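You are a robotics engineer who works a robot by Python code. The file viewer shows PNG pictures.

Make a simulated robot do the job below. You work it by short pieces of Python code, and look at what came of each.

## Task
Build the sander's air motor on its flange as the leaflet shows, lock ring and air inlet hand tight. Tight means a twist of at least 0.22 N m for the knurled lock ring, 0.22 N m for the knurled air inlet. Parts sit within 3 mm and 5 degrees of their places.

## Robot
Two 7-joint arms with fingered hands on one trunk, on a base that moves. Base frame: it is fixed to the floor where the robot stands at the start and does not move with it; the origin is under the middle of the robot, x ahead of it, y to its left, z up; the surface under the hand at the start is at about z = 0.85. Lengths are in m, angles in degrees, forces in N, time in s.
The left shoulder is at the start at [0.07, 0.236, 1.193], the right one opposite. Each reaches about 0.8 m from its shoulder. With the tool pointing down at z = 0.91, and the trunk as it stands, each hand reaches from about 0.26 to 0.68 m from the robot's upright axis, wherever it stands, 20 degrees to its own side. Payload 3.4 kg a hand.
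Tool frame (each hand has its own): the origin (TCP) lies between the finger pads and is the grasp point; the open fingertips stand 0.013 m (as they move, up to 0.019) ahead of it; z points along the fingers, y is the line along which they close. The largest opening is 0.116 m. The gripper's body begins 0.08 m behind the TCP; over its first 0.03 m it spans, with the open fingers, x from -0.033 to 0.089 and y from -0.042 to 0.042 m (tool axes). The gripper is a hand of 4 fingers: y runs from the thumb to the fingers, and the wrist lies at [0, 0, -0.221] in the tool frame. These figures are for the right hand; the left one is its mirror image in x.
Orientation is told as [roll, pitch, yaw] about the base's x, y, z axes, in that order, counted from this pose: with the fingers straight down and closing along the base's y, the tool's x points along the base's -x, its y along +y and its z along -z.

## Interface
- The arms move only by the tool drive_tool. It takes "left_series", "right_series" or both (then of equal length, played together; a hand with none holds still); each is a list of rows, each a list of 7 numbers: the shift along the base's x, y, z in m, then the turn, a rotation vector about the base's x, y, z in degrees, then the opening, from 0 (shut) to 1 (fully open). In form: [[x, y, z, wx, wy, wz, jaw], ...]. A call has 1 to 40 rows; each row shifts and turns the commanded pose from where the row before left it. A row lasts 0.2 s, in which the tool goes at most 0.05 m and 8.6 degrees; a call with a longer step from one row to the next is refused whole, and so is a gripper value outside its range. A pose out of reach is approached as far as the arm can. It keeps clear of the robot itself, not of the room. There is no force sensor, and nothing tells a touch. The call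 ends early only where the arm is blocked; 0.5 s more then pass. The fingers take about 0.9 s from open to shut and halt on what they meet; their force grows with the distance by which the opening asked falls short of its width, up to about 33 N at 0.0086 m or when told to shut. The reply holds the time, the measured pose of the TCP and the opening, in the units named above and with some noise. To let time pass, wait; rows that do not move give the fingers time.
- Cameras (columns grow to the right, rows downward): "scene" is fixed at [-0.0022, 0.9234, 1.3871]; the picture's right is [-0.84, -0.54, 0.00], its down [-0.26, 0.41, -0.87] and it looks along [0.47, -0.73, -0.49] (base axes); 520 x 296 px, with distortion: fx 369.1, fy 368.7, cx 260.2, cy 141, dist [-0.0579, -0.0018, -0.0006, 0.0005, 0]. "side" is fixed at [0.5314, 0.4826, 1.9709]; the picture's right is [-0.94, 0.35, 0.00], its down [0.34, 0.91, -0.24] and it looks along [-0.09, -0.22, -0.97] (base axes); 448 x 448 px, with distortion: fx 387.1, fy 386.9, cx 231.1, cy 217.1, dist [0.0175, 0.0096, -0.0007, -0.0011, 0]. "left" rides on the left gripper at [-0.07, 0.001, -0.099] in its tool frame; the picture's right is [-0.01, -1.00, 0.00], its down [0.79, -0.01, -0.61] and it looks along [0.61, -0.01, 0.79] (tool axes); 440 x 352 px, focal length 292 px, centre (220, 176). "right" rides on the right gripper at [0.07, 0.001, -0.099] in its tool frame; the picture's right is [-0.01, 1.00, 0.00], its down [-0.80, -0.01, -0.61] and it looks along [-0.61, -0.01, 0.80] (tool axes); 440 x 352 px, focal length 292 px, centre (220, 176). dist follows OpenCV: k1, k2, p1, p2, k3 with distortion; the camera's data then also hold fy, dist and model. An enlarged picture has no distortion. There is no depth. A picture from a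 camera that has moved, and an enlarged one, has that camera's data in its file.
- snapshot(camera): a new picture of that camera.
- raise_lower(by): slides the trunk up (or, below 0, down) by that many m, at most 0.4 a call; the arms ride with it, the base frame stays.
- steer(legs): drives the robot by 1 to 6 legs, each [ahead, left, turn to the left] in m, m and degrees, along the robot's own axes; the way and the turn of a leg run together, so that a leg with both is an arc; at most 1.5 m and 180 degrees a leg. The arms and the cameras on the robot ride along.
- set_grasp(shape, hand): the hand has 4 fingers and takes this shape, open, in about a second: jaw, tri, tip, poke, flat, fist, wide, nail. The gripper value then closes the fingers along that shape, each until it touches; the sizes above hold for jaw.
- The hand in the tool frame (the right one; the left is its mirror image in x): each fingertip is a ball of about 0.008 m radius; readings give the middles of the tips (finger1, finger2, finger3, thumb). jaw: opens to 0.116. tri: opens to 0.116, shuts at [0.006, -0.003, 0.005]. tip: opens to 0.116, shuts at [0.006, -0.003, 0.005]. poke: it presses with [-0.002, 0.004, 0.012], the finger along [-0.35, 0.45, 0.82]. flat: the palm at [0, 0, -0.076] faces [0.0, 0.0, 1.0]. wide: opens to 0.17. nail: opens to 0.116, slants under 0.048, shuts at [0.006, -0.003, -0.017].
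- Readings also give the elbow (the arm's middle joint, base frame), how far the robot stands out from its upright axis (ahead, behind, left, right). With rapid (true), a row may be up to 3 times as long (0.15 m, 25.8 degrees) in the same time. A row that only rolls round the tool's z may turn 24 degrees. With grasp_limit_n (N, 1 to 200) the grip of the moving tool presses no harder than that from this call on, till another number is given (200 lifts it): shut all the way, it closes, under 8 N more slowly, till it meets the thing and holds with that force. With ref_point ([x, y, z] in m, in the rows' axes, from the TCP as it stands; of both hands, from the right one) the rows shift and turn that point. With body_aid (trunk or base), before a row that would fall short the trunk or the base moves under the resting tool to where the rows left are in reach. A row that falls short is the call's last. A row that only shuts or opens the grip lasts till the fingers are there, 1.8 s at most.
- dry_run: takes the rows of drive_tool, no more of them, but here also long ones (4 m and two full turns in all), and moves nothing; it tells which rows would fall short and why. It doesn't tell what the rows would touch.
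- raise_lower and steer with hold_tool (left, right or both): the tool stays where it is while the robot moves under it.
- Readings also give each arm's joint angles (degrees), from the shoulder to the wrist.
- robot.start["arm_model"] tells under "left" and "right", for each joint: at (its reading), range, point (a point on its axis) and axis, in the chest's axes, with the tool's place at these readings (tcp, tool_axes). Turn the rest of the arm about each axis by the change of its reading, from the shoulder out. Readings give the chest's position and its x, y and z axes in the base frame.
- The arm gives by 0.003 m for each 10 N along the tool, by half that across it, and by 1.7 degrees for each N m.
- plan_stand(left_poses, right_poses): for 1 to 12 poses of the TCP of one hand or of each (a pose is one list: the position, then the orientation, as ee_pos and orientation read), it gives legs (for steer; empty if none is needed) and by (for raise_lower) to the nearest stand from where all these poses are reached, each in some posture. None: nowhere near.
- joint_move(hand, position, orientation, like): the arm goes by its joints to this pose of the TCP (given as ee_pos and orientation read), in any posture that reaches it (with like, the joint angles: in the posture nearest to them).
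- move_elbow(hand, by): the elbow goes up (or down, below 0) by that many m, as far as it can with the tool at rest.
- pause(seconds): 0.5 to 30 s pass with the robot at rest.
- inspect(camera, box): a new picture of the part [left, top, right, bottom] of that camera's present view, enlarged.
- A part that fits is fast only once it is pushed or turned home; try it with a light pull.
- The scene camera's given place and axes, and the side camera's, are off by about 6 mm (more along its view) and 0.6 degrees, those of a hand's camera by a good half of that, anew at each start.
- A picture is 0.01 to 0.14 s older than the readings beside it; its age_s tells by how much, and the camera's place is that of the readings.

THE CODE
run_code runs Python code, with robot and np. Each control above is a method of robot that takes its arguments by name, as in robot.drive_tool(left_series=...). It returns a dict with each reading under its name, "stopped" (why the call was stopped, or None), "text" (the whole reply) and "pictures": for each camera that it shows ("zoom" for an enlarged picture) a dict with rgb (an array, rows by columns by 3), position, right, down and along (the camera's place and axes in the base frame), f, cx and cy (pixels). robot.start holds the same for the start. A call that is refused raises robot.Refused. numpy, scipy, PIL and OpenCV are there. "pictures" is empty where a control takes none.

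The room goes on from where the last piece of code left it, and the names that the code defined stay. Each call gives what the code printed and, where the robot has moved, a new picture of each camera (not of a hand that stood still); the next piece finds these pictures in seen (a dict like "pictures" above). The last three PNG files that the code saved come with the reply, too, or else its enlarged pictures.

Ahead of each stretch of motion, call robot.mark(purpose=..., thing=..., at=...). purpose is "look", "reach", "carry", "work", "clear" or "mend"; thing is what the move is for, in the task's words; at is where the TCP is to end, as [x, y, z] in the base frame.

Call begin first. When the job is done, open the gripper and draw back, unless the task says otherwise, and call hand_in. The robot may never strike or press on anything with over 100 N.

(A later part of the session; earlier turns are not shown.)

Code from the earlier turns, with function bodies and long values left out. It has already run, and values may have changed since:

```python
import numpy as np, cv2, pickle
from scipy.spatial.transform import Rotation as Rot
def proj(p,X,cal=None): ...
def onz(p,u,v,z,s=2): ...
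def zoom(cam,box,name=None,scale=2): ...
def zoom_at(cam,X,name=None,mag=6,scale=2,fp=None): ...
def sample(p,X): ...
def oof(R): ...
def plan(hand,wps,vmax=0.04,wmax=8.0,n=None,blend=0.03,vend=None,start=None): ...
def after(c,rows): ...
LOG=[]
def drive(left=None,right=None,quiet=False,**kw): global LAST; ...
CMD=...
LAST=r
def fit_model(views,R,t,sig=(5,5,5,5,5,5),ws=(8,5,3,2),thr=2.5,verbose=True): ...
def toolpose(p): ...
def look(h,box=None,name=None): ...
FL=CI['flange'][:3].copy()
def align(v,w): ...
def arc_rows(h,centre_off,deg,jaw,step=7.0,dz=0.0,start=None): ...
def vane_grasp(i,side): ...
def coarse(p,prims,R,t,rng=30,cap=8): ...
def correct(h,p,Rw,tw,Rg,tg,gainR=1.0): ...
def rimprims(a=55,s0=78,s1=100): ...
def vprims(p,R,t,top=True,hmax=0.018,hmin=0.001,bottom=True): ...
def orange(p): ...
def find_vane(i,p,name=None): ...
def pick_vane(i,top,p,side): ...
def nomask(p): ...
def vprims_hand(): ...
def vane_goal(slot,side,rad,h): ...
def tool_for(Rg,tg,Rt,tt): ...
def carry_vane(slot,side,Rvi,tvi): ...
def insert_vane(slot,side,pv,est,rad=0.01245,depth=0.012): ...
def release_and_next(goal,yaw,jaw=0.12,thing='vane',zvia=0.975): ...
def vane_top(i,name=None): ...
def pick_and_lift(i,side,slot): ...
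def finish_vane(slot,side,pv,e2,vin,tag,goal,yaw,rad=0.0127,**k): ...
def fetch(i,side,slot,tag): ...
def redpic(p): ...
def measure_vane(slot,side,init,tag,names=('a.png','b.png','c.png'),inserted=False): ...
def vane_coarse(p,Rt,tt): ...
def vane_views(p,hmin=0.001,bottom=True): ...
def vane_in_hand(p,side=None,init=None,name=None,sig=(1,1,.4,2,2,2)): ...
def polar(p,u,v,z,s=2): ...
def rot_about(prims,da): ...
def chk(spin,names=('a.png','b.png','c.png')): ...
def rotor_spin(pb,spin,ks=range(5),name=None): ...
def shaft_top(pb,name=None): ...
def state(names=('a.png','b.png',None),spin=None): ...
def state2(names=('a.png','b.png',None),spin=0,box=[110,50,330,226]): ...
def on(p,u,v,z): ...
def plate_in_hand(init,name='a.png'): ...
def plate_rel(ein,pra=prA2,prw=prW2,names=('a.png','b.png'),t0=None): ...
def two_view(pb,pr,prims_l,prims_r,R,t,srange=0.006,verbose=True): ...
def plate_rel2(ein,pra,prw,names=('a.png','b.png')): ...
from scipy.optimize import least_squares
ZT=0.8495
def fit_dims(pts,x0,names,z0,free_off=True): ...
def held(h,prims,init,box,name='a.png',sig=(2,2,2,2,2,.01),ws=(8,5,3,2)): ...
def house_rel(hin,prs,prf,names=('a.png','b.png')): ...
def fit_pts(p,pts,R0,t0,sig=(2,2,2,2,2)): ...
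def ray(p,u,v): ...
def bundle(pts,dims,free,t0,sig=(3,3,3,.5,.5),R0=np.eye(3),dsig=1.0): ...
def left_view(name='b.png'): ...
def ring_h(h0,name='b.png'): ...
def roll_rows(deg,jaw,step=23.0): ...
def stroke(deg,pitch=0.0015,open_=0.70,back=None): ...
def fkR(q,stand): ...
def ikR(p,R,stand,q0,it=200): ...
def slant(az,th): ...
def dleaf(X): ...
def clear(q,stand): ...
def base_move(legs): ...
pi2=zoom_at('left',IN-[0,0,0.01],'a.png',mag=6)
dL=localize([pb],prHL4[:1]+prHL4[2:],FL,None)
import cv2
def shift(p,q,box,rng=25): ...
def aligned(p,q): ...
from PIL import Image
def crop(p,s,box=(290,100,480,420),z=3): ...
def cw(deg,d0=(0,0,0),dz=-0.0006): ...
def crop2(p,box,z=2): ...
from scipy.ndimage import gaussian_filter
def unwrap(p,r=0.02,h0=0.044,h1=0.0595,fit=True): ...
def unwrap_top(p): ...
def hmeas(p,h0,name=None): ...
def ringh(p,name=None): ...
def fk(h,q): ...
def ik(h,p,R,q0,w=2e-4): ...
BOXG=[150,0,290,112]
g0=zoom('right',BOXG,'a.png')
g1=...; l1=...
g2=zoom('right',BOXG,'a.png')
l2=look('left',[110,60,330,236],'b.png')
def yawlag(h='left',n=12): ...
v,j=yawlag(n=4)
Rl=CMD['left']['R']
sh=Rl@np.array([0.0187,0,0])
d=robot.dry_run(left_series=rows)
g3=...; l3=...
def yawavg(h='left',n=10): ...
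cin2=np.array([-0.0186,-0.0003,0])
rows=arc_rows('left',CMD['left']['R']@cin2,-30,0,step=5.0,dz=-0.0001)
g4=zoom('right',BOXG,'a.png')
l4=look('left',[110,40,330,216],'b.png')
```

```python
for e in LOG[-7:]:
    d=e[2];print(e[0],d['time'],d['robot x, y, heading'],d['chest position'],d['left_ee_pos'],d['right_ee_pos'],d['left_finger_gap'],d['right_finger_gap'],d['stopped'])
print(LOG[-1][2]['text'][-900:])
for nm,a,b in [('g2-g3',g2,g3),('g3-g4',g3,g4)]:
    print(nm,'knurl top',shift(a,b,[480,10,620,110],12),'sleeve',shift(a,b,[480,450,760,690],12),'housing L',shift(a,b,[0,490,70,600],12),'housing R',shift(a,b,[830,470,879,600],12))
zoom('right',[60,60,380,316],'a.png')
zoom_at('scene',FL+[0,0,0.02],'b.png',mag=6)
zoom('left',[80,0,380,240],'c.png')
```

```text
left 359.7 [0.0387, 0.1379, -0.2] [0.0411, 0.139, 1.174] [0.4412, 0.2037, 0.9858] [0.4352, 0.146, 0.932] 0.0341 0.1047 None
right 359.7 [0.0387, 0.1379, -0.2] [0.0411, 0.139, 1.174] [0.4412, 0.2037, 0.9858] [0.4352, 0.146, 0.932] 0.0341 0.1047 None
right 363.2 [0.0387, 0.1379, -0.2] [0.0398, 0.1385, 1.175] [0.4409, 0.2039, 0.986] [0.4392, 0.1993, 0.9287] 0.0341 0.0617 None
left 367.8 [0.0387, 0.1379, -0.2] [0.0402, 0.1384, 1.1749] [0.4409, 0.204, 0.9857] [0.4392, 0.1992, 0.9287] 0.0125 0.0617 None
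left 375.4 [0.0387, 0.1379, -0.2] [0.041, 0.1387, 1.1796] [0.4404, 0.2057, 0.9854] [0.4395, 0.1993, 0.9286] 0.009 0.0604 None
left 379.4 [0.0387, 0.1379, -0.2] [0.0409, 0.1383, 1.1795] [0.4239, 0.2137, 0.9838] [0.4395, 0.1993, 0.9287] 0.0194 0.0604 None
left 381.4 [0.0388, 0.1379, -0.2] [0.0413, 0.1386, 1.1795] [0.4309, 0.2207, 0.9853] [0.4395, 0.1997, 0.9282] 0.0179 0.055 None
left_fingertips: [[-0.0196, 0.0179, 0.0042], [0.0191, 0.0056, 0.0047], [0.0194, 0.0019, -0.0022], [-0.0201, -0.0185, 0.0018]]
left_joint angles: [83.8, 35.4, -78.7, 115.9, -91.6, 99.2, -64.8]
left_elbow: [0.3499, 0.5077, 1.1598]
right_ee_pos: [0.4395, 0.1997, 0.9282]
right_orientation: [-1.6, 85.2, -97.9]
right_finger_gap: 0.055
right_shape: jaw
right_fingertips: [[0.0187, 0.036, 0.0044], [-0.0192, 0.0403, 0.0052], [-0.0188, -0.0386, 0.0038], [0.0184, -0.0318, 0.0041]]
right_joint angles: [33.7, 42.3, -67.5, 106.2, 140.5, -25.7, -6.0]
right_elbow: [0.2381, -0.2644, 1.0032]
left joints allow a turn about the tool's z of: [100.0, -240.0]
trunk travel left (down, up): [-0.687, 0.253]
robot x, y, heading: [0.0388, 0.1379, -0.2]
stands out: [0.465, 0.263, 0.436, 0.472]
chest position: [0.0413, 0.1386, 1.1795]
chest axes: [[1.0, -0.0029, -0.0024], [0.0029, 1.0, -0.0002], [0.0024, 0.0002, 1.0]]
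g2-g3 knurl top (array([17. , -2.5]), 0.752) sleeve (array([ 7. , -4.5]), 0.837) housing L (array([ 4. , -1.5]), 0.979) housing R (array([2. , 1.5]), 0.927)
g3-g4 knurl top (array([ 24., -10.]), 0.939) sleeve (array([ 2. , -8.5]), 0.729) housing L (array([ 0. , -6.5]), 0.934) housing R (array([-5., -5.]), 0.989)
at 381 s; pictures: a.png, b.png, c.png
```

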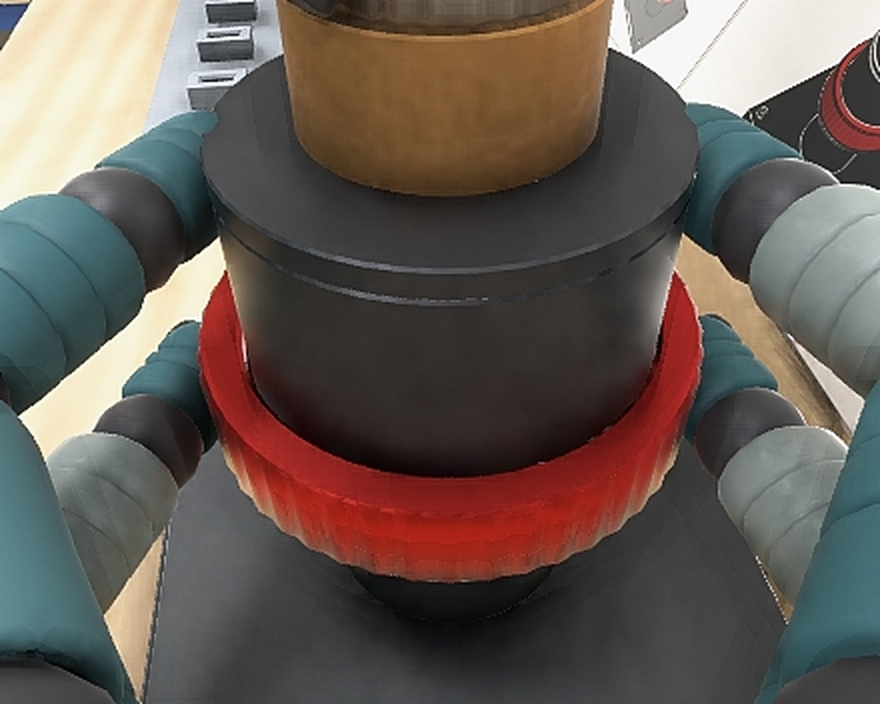

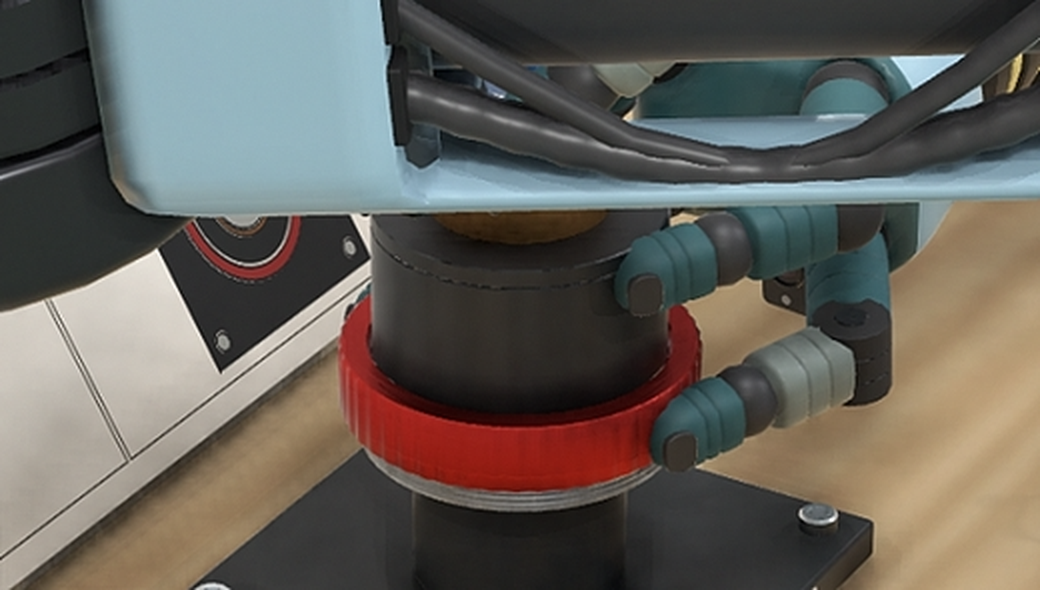

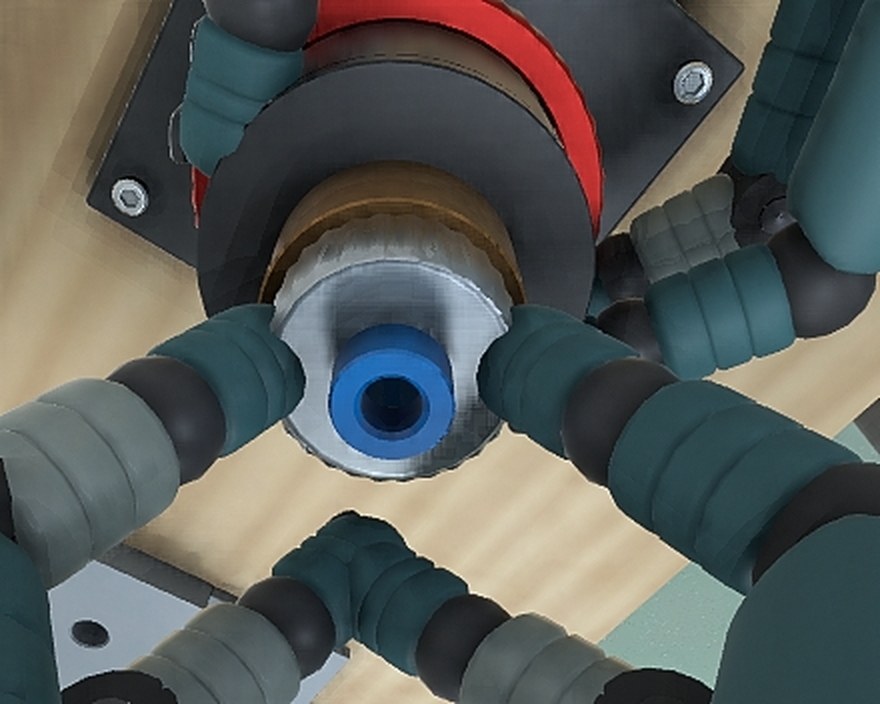

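```python
def polar(p,c,z,r0,r1,n=1440,m=120):
    a=np.radians(np.arange(n)*360/n);rr=np.linspace(r0,r1,m);A,Rr_=np.meshgrid(a,rr)
    return sample(p,np.stack([c[0]+Rr_*np.cos(A),c[1]+Rr_*np.sin(A),np.full_like(A,z)],-1))
pi2['dpose']=dL
im0=polar(pi2,[0.43662,0.41038],0.8637+0.0129,0.014,0.020)
ims=[im0]
for p in (l3,l4):
    p.pop('dpose',None)
    pr_b=[('circ',0.0214,0.0049,0,359),('circ',0.0212,0.0080,90,270)]
    t1=coarse(p,pr_b,np.eye(3),FL+[0,0,0.0616],rng=25)
    R,t=fit_model([(p,pr_b)],np.eye(3),t1,sig=(3,3,.3,.05,.05,.01),ws=(3,2,1.5))
    ims.append(polar(p,t,t[2]+0.0129,0.014,0.020));ims.append(polar(p,t,t[2]+0.0005,0.014,0.020))
im=np.vstack(ims).astype(np.uint8).copy();im[:,::60,1]=255
Image.fromarray(im).resize((1728,900)).save('a.png')
def cropg(p,dy): return np.array(Image.fromarray(p['rgb']).resize((1760,1408),Image.BICUBIC))[560+dy:960+dy,800:1760]
im=np.vstack([cropg(g2,0),cropg(g3,-8),cropg(g4,-22)]);im=np.clip((im/255.)**0.7*300,0,255).astype(np.uint8);im[:,::80,1]=200
Image.fromarray(im).save('b.png')
```

```text
t [441.1  205.01 971.78] axis tilt(x,y) [-0. -0.] spin -0.0 n 54 / 60 rms 0.24 sd [0.17 0.08 0.26] [0.05 0.05 0.01]
t [442.63 204.96 970.81] axis tilt(x,y) [-0. -0.] spin -0.0 n 52 / 56 rms 0.28 sd [0.1  0.14 0.25] [0.05 0.05 0.01]
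at 381 s; pictures: a.png, b.png
```

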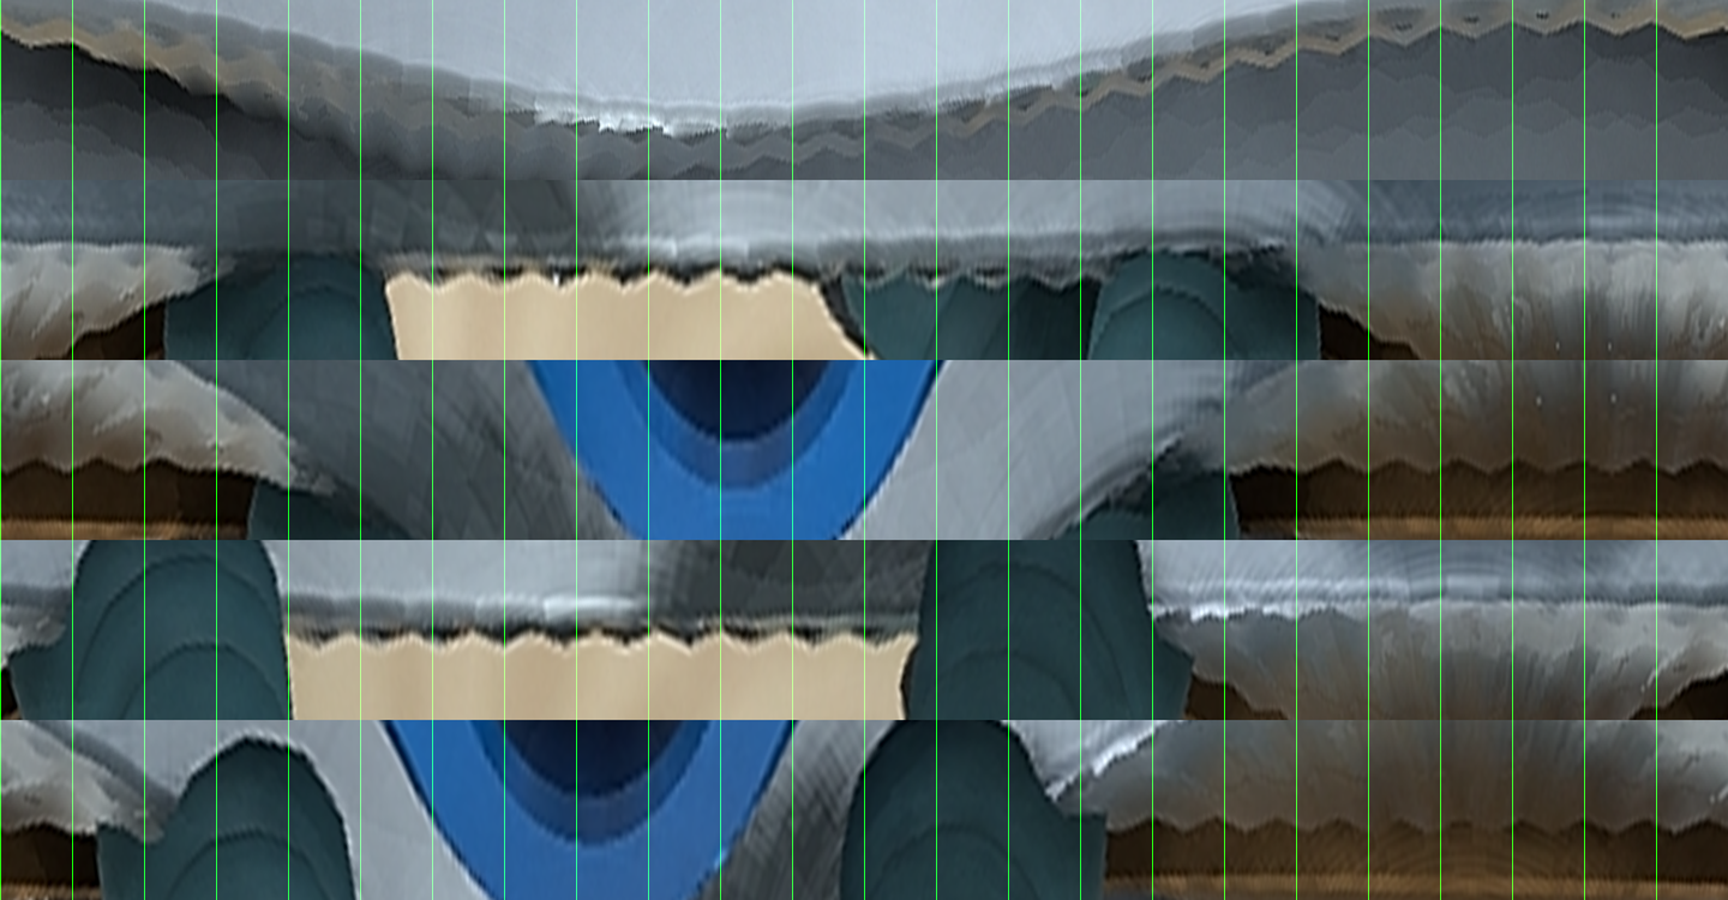

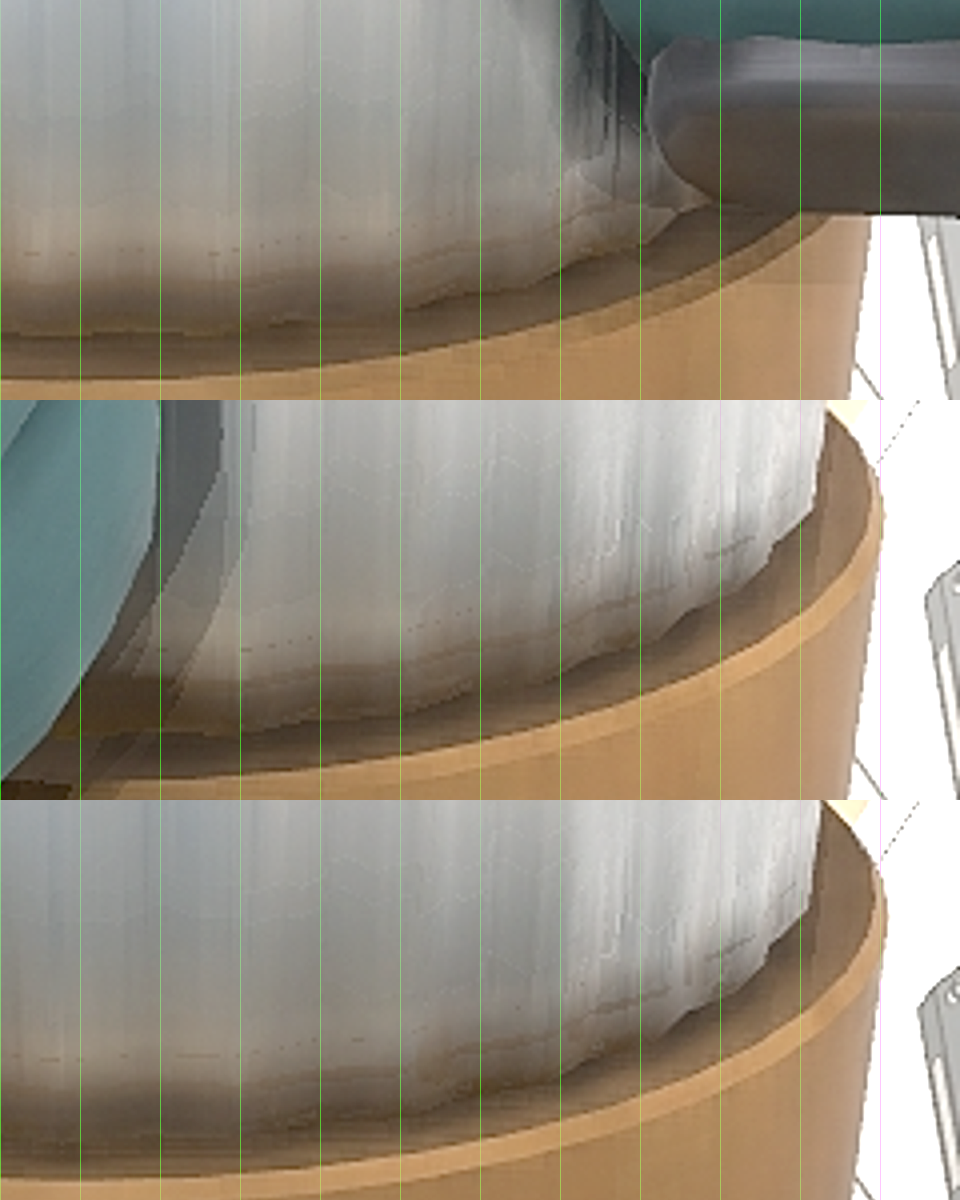

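```python
lA=look('left',[0,0,440,352]);rA=look('right',[0,0,440,352])
s=robot.pause(seconds=0.5)
for k in ['time','left_ee_pos','left_orientation','left_fingertips','left_joint angles','right_ee_pos','right_orientation','right_fingertips','right_joint angles']: print(k,s[k])
lB=look('left',[0,0,440,352],'a.png');rB=look('right',[0,0,440,352],'b.png')
print(yawavg('left',1),yawavg('right',1))
```

```text
time 381.9
left_ee_pos [0.431, 0.2206, 0.9854]
left_orientation [0.2, 0.0, -54.7]
left_fingertips [[-0.0196, 0.0179, 0.0042], [0.0191, 0.0056, 0.0047], [0.0194, 0.0019, -0.0022], [-0.0201, -0.0185, 0.0018]]
left_joint angles [83.9, 35.3, -78.7, 115.8, -91.6, 99.2, -64.7]
right_ee_pos [0.4395, 0.1997, 0.9282]
right_orientation [-1.7, 85.3, -97.9]
right_fingertips [[0.0187, 0.036, 0.0044], [-0.0192, 0.0403, 0.0052], [-0.0188, -0.0386, 0.0038], [0.0184, -0.0318, 0.0041]]
right_joint angles [33.7, 42.3, -67.5, 106.2, 140.5, -25.7, -6.0]
(array([ 0.23, -0.13,  0.3 ]), array([0., 0., 0.])) (array([ 0.12,  0.08, -0.12]), array([0., 0., 0.]))
at 382 s; pictures: scene, side, a.png, b.png
```

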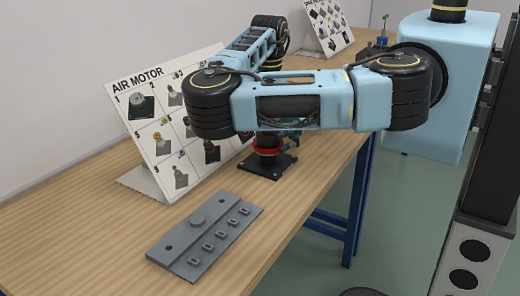

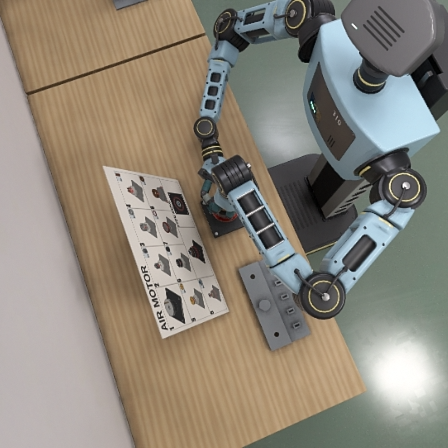

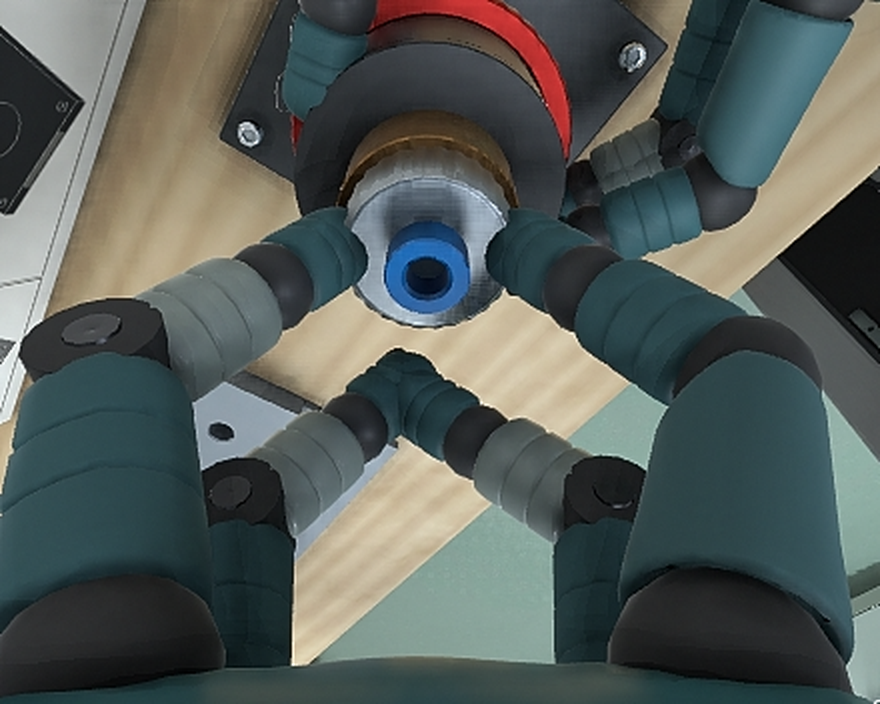

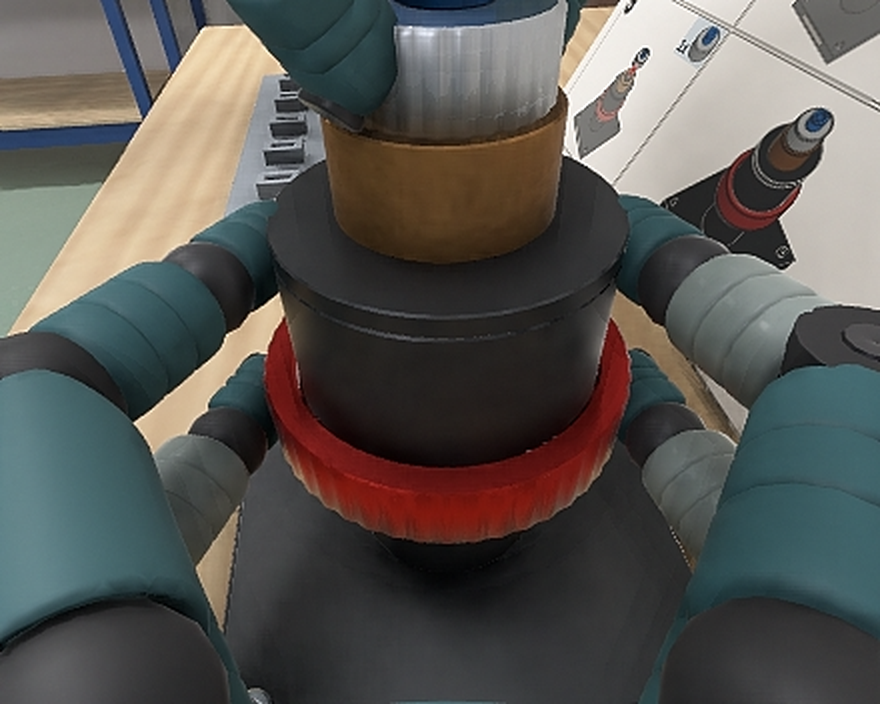

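```python
r=drive(left=[[0,0,0,0,0,0,0.40]])
print((np.array(LAST['left_fingertips'])*1000).round(1),(np.array(LAST['right_fingertips'])*1000).round(1),LAST['right_orientation'],LAST['right_ee_pos'])
lC=look('left',[0,0,440,352],'a.png');rC=look('right',[0,0,440,352],'b.png')
g5=zoom('right',BOXG,'c.png')
print(yawavg('left',1),yawavg('right',1))
def relpose(p,q,zplane,maskfun):
    """camera motion p->q from the static plane z=zplane (photometric)"""
    A=gaussian_filter(p['rgb'].astype(float).mean(-1),0.8);B=gaussian_filter(q['rgb'].astype(float).mean(-1),0.8)
    A-=gaussian_filter(A,6);B-=gaussian_filter(B,6)
    m=maskfun(p)&maskfun(q);vv,uu=np.nonzero(m)
    X=np.array([onz(p,(u+.5)*2,(v+.5)*2,zplane) for u,v in zip(uu[::2],vv[::2])]);a=A[vv[::2],uu[::2]]
    from scipy.ndimage import map_coordinates
    c=FL+[0,0,0.07]
    def f(x):
        Q=Rot.from_rotvec(np.radians(x[3:])).as_matrix();Y=(X-c-x[:3]/1000)@Q+c
        uv=proj(p,Y);b=map_coordinates(B,[uv[:,1]-.5,uv[:,0]-.5],order=1,mode='nearest');return np.r_[b-a,x[3:5]*30]
    s=least_squares(f,np.zeros(6),loss='soft_l1',f_scale=2,diff_step=None,x_scale=[.1,.1,.1,.05,.05,.05],jac='3-point')
    return s.x.round(3),len(X)
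```

```text
left t 383.2 cmd [0.4322 0.2208 0.9837] [  0.   0. -55.] 0.4 | read [0.431, 0.2203, 0.9848] [0.2, 0.0, -55.0] gap 0.0465 q [83.8, 35.3, -78.8, 115.7, -91.6, 99.1, -64.9]
[[-19.1  31.4   4.7]
 [ 18.8  31.    4.2]
 [ 18.9 -30.    4.9]
 [-18.8 -30.7   5.1]] [[ 18.7  36.    4.4]
 [-19.2  40.3   5.2]
 [-18.8 -38.6   3.8]
 [ 18.4 -31.8   4.1]] [-2.1, 85.2, -98.1] [0.4396, 0.1997, 0.9282]
(array([ 0.22, -0.05,  0.12]), array([0., 0., 0.])) (array([ 0.12,  0.1 , -0.03]), array([0., 0., 0.]))
at 383 s; pictures: scene, left, side, a.png, b.png, c.png
```

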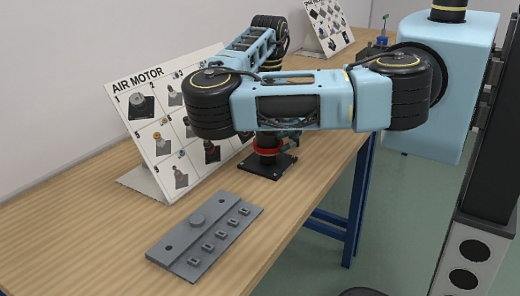

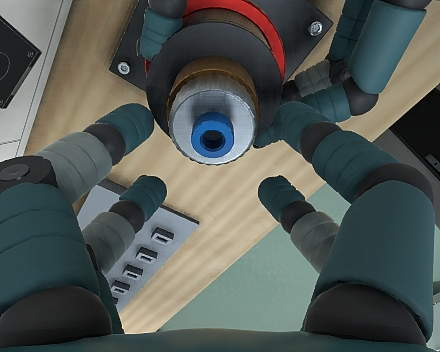

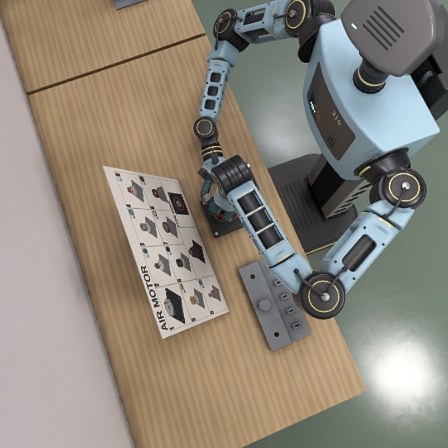

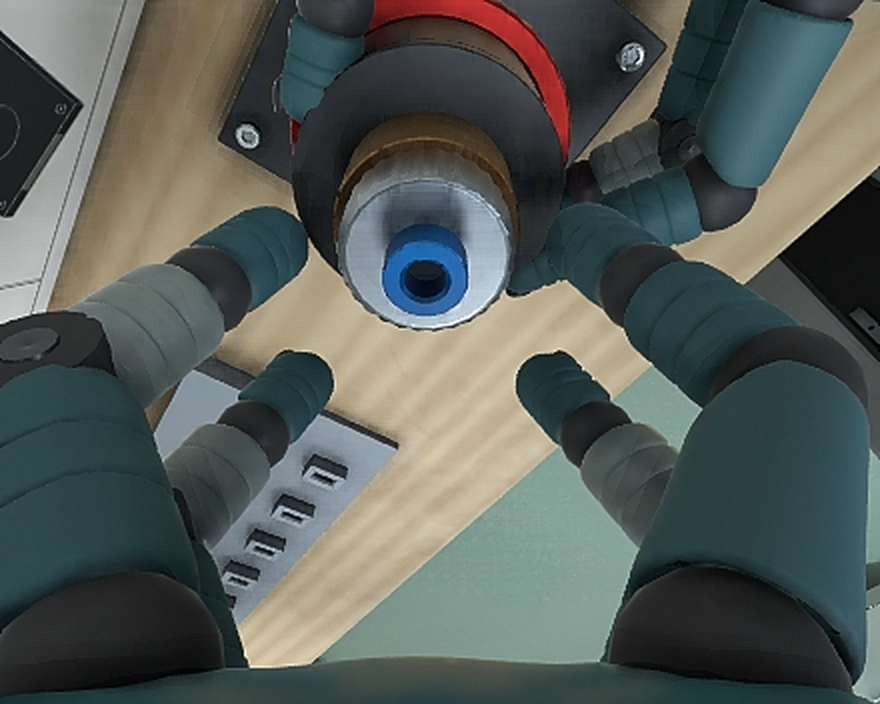

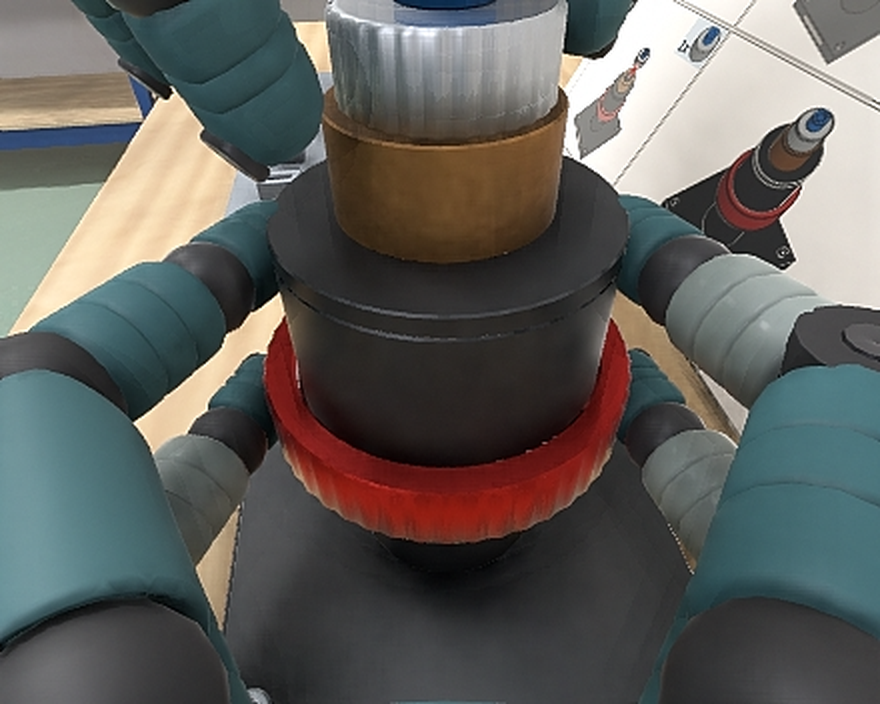

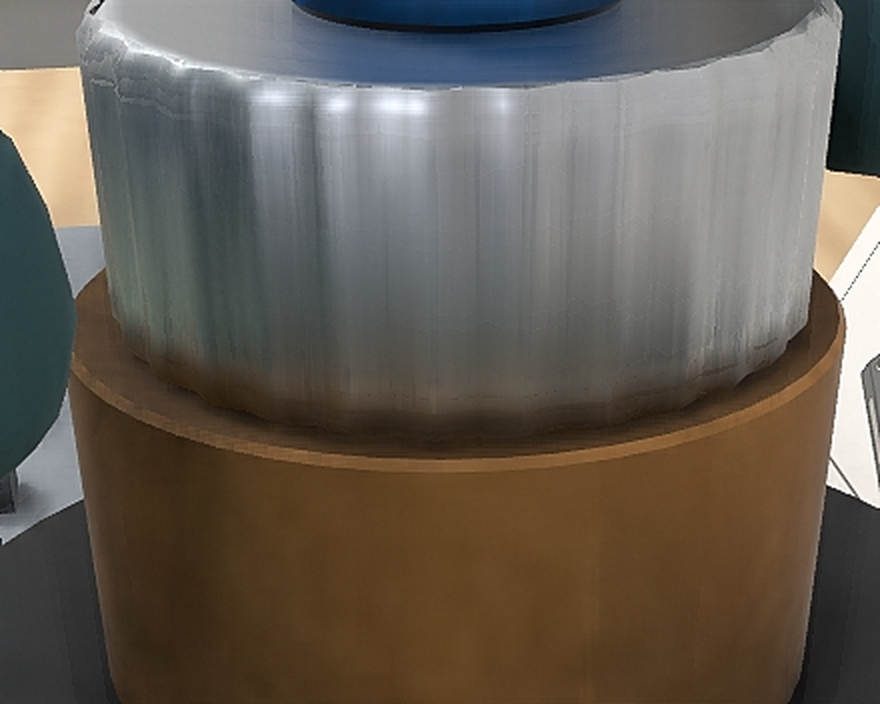

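```python
from scipy.ndimage import map_coordinates
def planepts(p,z,polys):
    m=np.zeros(p['rgb'].shape[:2],np.uint8)
    for pl_ in polys: cv2.fillPoly(m,[(np.array(pl_)/2).astype(np.int32)],1)
    vv,uu=np.nonzero(m);X=np.array([onz(p,(u+.5)*2,(v+.5)*2,z) for u,v in zip(uu,vv)]);return X,uu,vv
def hp(p):
    A=gaussian_filter(np.log(p['rgb'].astype(float).mean(-1)+20),0.8);return A-gaussian_filter(A,5)
def reg(p,q,sets,x0=np.zeros(6),tilt=300):
    A=hp(p);B=hp(q);X=np.vstack([s[0] for s in sets]);a=np.concatenate([A[s[2],s[1]] for s in sets]);c=FL+[0,0,0.07]
    def f(x):
        Q=Rot.from_rotvec(np.radians(x[3:])).as_matrix();Y=(X-c-x[:3]/1000)@Q+c
        uv=proj(p,Y);b=map_coordinates(B,[uv[:,1]-.5,uv[:,0]-.5],order=3,mode='nearest');return np.r_[(b-a)*30,x[3:5]*tilt/100]
    s=least_squares(lambda y:f(y-1),np.array(x0)+1.,loss='soft_l1',f_scale=0.5,diff_step=1e-3)
    return (s.x-1).round(3)
for p in (lA,lB,lC): p.pop('dpose',None)
S=[planepts(lB,ZT,[[(160,10),(215,10),(200,190),(60,300),(70,240)],[(350,440),(420,455),(540,440),(320,650),(300,620)],[(790,235),(870,160),(878,190),(760,285),(720,270)],[(420,345),(500,335),(505,420),(410,440)]]),
   planepts(lB,ZT+0.012,[[(215,135),(265,40),(275,60),(270,160)],[(590,10),(640,10),(668,48),(590,135)]])]
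print('A->B',reg(lB,lA,S));print('B->C',reg(lB,lC,S))
```

```text
A->B [-0.175  0.048 -0.015 -0.019 -0.025 -0.052]
B->C [-0.093 -0.636 -0.666  0.111  0.091 -0.278]
at 383 s; pictures: none, as the robot has not moved
```

```python
prS2=[('arc',0.061,0.0199,-60,60),('sil',0.02,0.050,0.058,1),('sil',0.02,0.050,0.058,-1)]
def unwrap2(p,r=0.02,h0=0.049,h1=0.0598):
    p.pop('dpose',None)
    t1=coarse(p,prS2,np.eye(3),FL,rng=30)
    R,t=fit_model([(p,prS2)],np.eye(3),t1,sig=(2,2,2,.05,.05,.01),ws=(4,2,1.5),verbose=False)
    print(((t-FL)*1000).round(2))
    a=np.radians(264+np.linspace(-65,65,521));hh=np.linspace(h1,h0,110);A,H=np.meshgrid(a,hh)
    X=np.stack([t[0]+r*np.cos(A),t[1]+r*np.sin(A),t[2]+H],-1)
    im=sample(p,X).astype(float);g=im[...,0]+im[...,1]
    brown=(im[...,0]>im[...,2]*1.4)
    n=gaussian_filter(g*brown,2)/np.maximum(gaussian_filter(brown*1.,2),1e-3);b=gaussian_filter(g*brown,16)/np.maximum(gaussian_filter(brown*1.,16),1e-3)
    return np.where(brown,n/np.maximum(b,1)-1,0)
U=[unwrap2(p) for p in (g0,g1,g2,g3,g4,g5)]
im=np.vstack([np.clip(128+u*2200,0,255) for u in U]).astype(np.uint8);Image.fromarray(im).resize((1042,1320)).save('a.png')
```

```text
[1.83 1.37 0.45]
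[ 1.58 -0.01  1.7 ]
[1.27 0.68 2.81]
[1.53 0.03 2.27]
[0.9  0.81 2.18]
[1.19 0.08 1.81]
at 383 s; pictures: a.png
```

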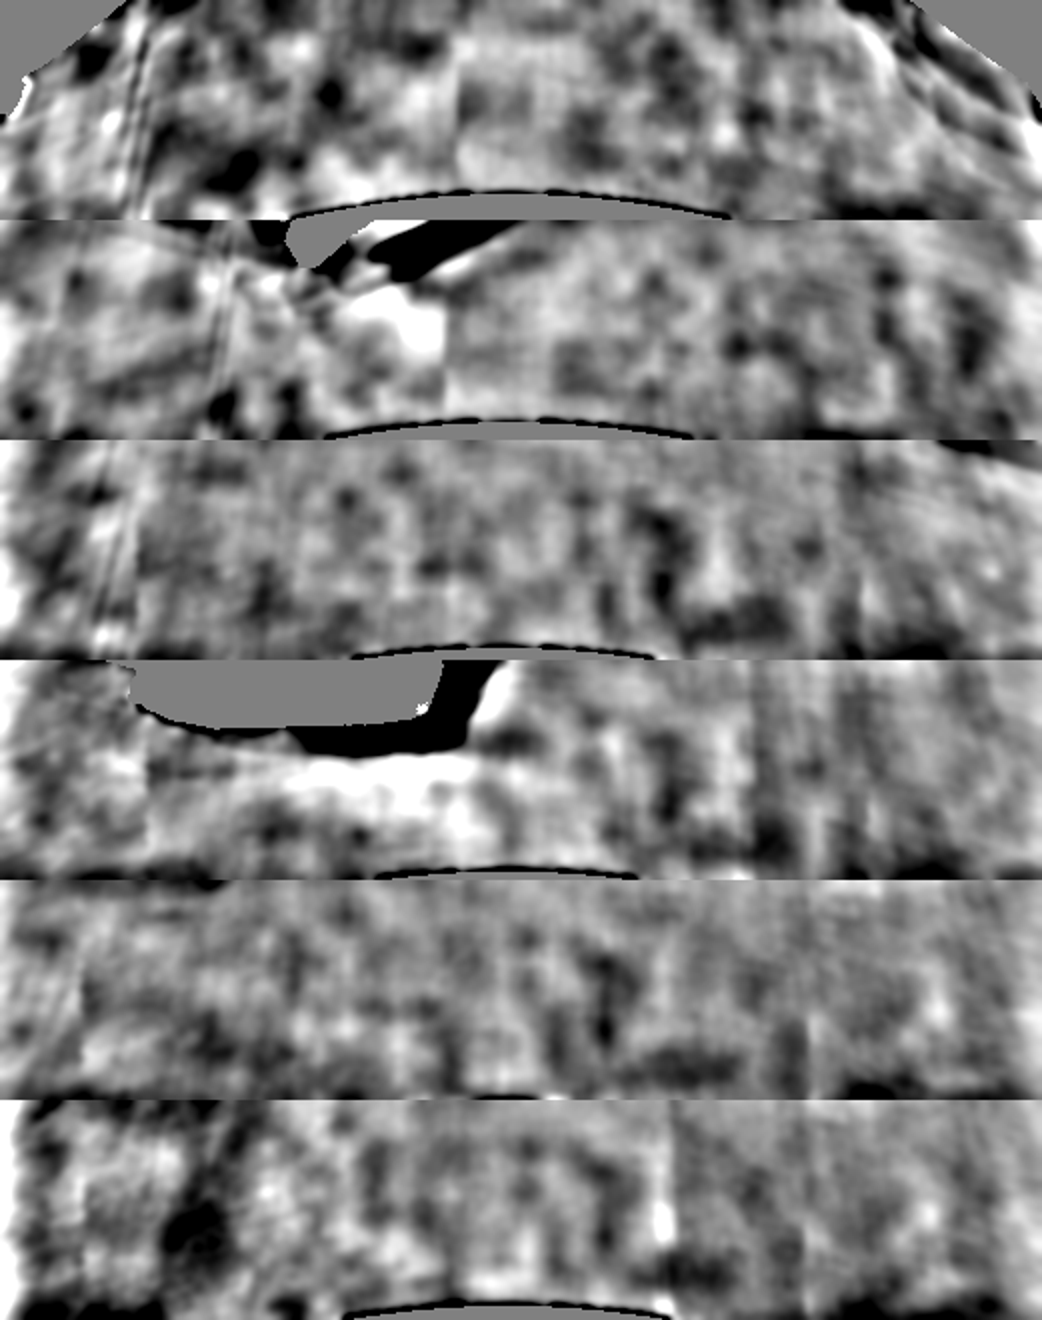

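```python
for nm,p in [('l1',l1),('l2',l2),('l3',l3),('l4',l4),('lC',lC)]:
    p.pop('dpose',None);print(nm,oof(toolpose(p)[0]).round(2))
AXc=np.array([0.4429,0.2056,0.9843])
rows=plan('left',[(AXc,-10,0.30)],vmax=0.01,wmax=8.2)+[[0,0,0,0,0,0,0]]
for rw in rows[:2]: rw[6]=0.40
for rw,j in zip(rows[2:-1],np.linspace(0.39,0.28,len(rows)-3)): rw[6]=float(j)
print(np.array(rows).round(4))
d=robot.dry_run(left_series=rows);print(d['text'].split('\n')[0])
if d['text'].startswith('every'):
    robot.mark(purpose='work',thing='air inlet',at=[float(x) for x in AXc])
    r=drive(left=rows,grasp_limit_n=30)
    print((np.array(LAST['left_fingertips'])*1000).round(1),(np.array(LAST['right_fingertips'])*1000).round(1),LAST['right_orientation'])
    g6=zoom('right',BOXG,'a.png');r6=look('right',[0,0,440,352])
    l6=look('left',[0,0,440,352],'b.png')
    print(yawavg('left',1),yawavg('right',1))
```

```text
l1 [  -0.      0.21 -145.23]
l2 [ -0.07   0.41 -24.81]
l3 [  0.03   0.34 -25.18]
l4 [  0.24   0.09 -54.76]
lC [  0.16   0.15 -54.88]
[[ 0.0004 -0.0006  0.      0.     -0.      1.875   0.4   ]
 [ 0.0013 -0.0019  0.0001  0.     -0.      5.625   0.4   ]
 [ 0.0018 -0.0025  0.0001  0.     -0.      7.5     0.39  ]
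 [ 0.0018 -0.0025  0.0001  0.     -0.      7.5     0.368 ]
 [ 0.0018 -0.0025  0.0001  0.     -0.      7.5     0.346 ]
 [ 0.0018 -0.0025  0.0001  0.     -0.      7.5     0.324 ]
 [ 0.0013 -0.0019  0.0001  0.     -0.      5.625   0.302 ]
 [ 0.0004 -0.0006  0.      0.     -0.      1.875   0.28  ]
 [ 0.      0.      0.      0.      0.      0.      0.    ]]
every row is in reach
left t 386.7 cmd [0.4429 0.2056 0.9843] [  0.   0. -10.] 0 | read [0.442, 0.2054, 0.9856] [0.1, 0.2, -10.2] gap 0.0059 q [83.6, 31.6, -78.4, 111.3, -92.1, 99.6, -21.2]
[[-19.2   7.1   3.3]
 [ 18.6   6.6   1.8]
 [ 19.5  -7.3   3.8]
 [-21.1  -1.4  -1.1]] [[ 18.7  36.    4.4]
 [-19.2  40.3   5.2]
 [-19.  -39.4   5.3]
 [ 18.4 -31.8   4.1]] [-1.7, 85.0, -97.6]
(array([-0.07,  0.22, -0.32]), array([0., 0., 0.])) (array([0.18, 0.15, 0.13]), array([0., 0., 0.]))
at 387 s; pictures: scene, left, side, a.png, b.png
```

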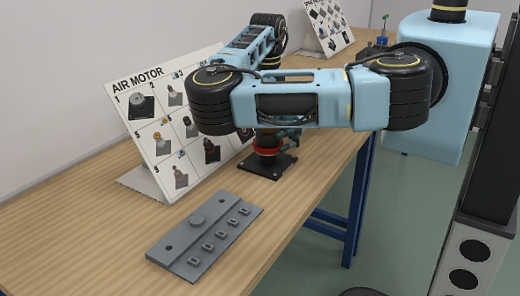

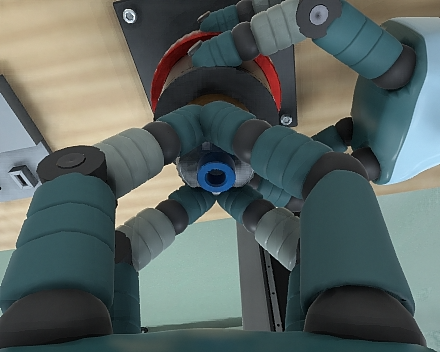

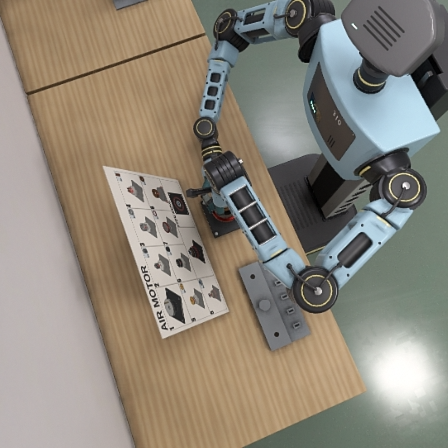

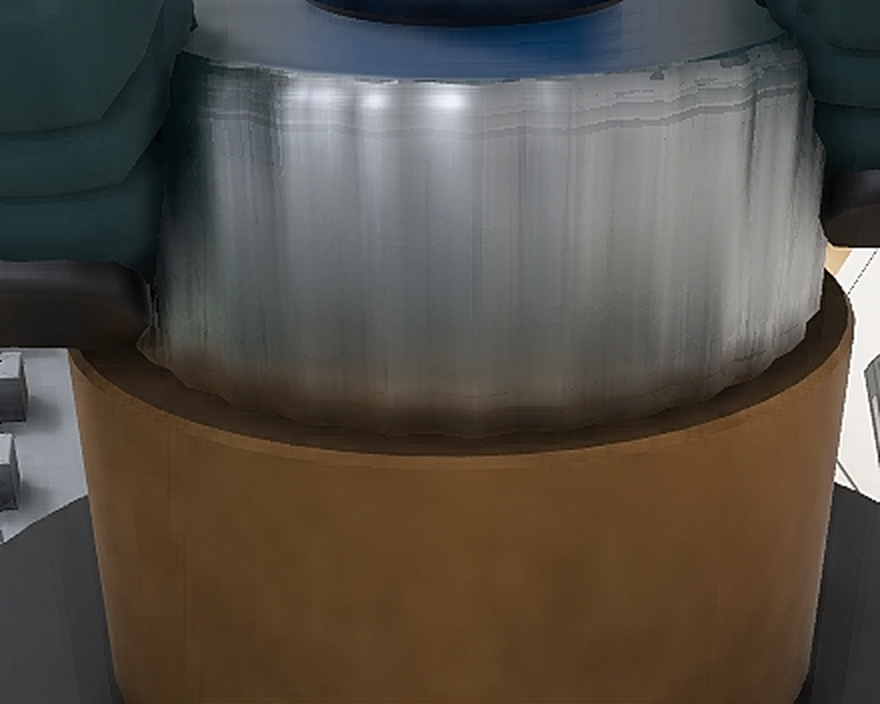

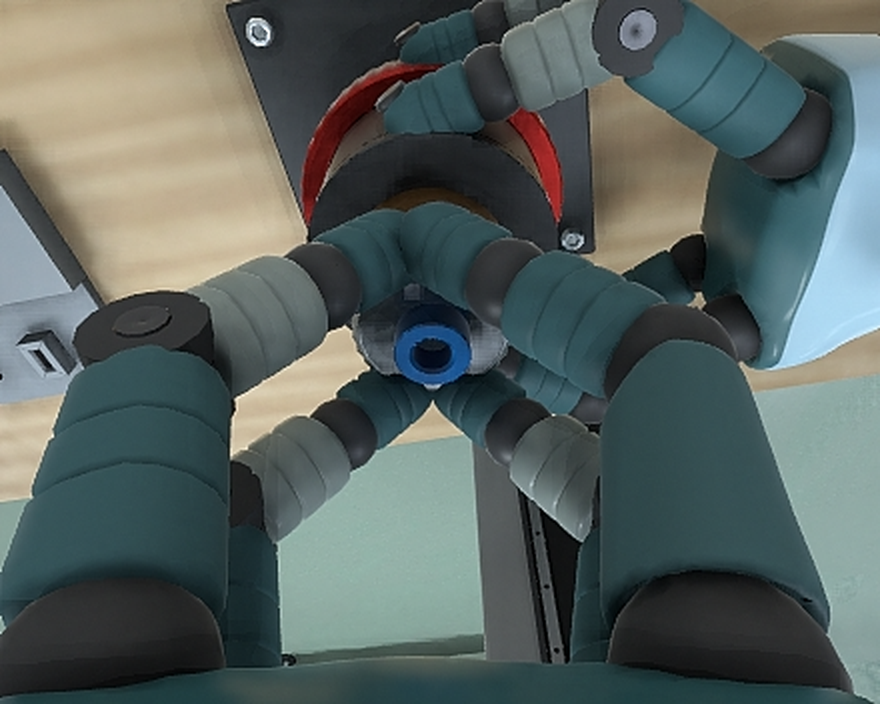

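```python
r=drive(left=[[0,0,0,0,0,-3,0],[0,0,0,0,0,-4,0],[0,0,0,0,0,-3,0]],grasp_limit_n=30)
print((np.array(LAST['left_fingertips'])*1000).round(1),(np.array(LAST['right_fingertips'])*1000).round(1),LAST['right_orientation'])
g7=zoom('right',BOXG,'a.png');r7=look('right',[0,0,440,352])
l7=look('left',[0,0,440,352],'b.png')
print(yawavg('left',1),yawavg('right',1))
U=[unwrap2(p) for p in (g4,g5,g6,g7)]
im=np.vstack([np.clip(128+u*2200,0,255) for u in U]).astype(np.uint8);Image.fromarray(im).resize((1042,880)).save('c.png')
```

```text
left t 388.0 cmd [0.4429 0.2056 0.9843] [  0.   0. -20.] 0 | read [0.4408, 0.2084, 0.9848] [0.3, 0.3, -20.1] gap 0.0051 q [83.7, 31.7, -78.6, 111.5, -92.2, 99.8, -30.9]
[[-18.6   7.5   3.5]
 [ 18.7   2.2   1.1]
 [ 19.5  -7.3   3.8]
 [-21.8   0.5  -1.1]] [[ 18.7  36.    4.4]
 [-19.2  40.3   5.2]
 [-19.  -39.4   5.3]
 [ 18.4 -31.8   4.1]] [-2.1, 85.1, -98.1]
(array([ 0.28,  0.18, -0.18]), array([0., 0., 0.])) (array([0.16, 0.19, 0.04]), array([0., 0., 0.]))
[0.9  0.81 2.18]
[1.19 0.08 1.81]
[2.18 0.95 1.05]
[2.41 1.22 0.93]
at 388 s; pictures: scene, left, side, a.png, b.png, c.png
```

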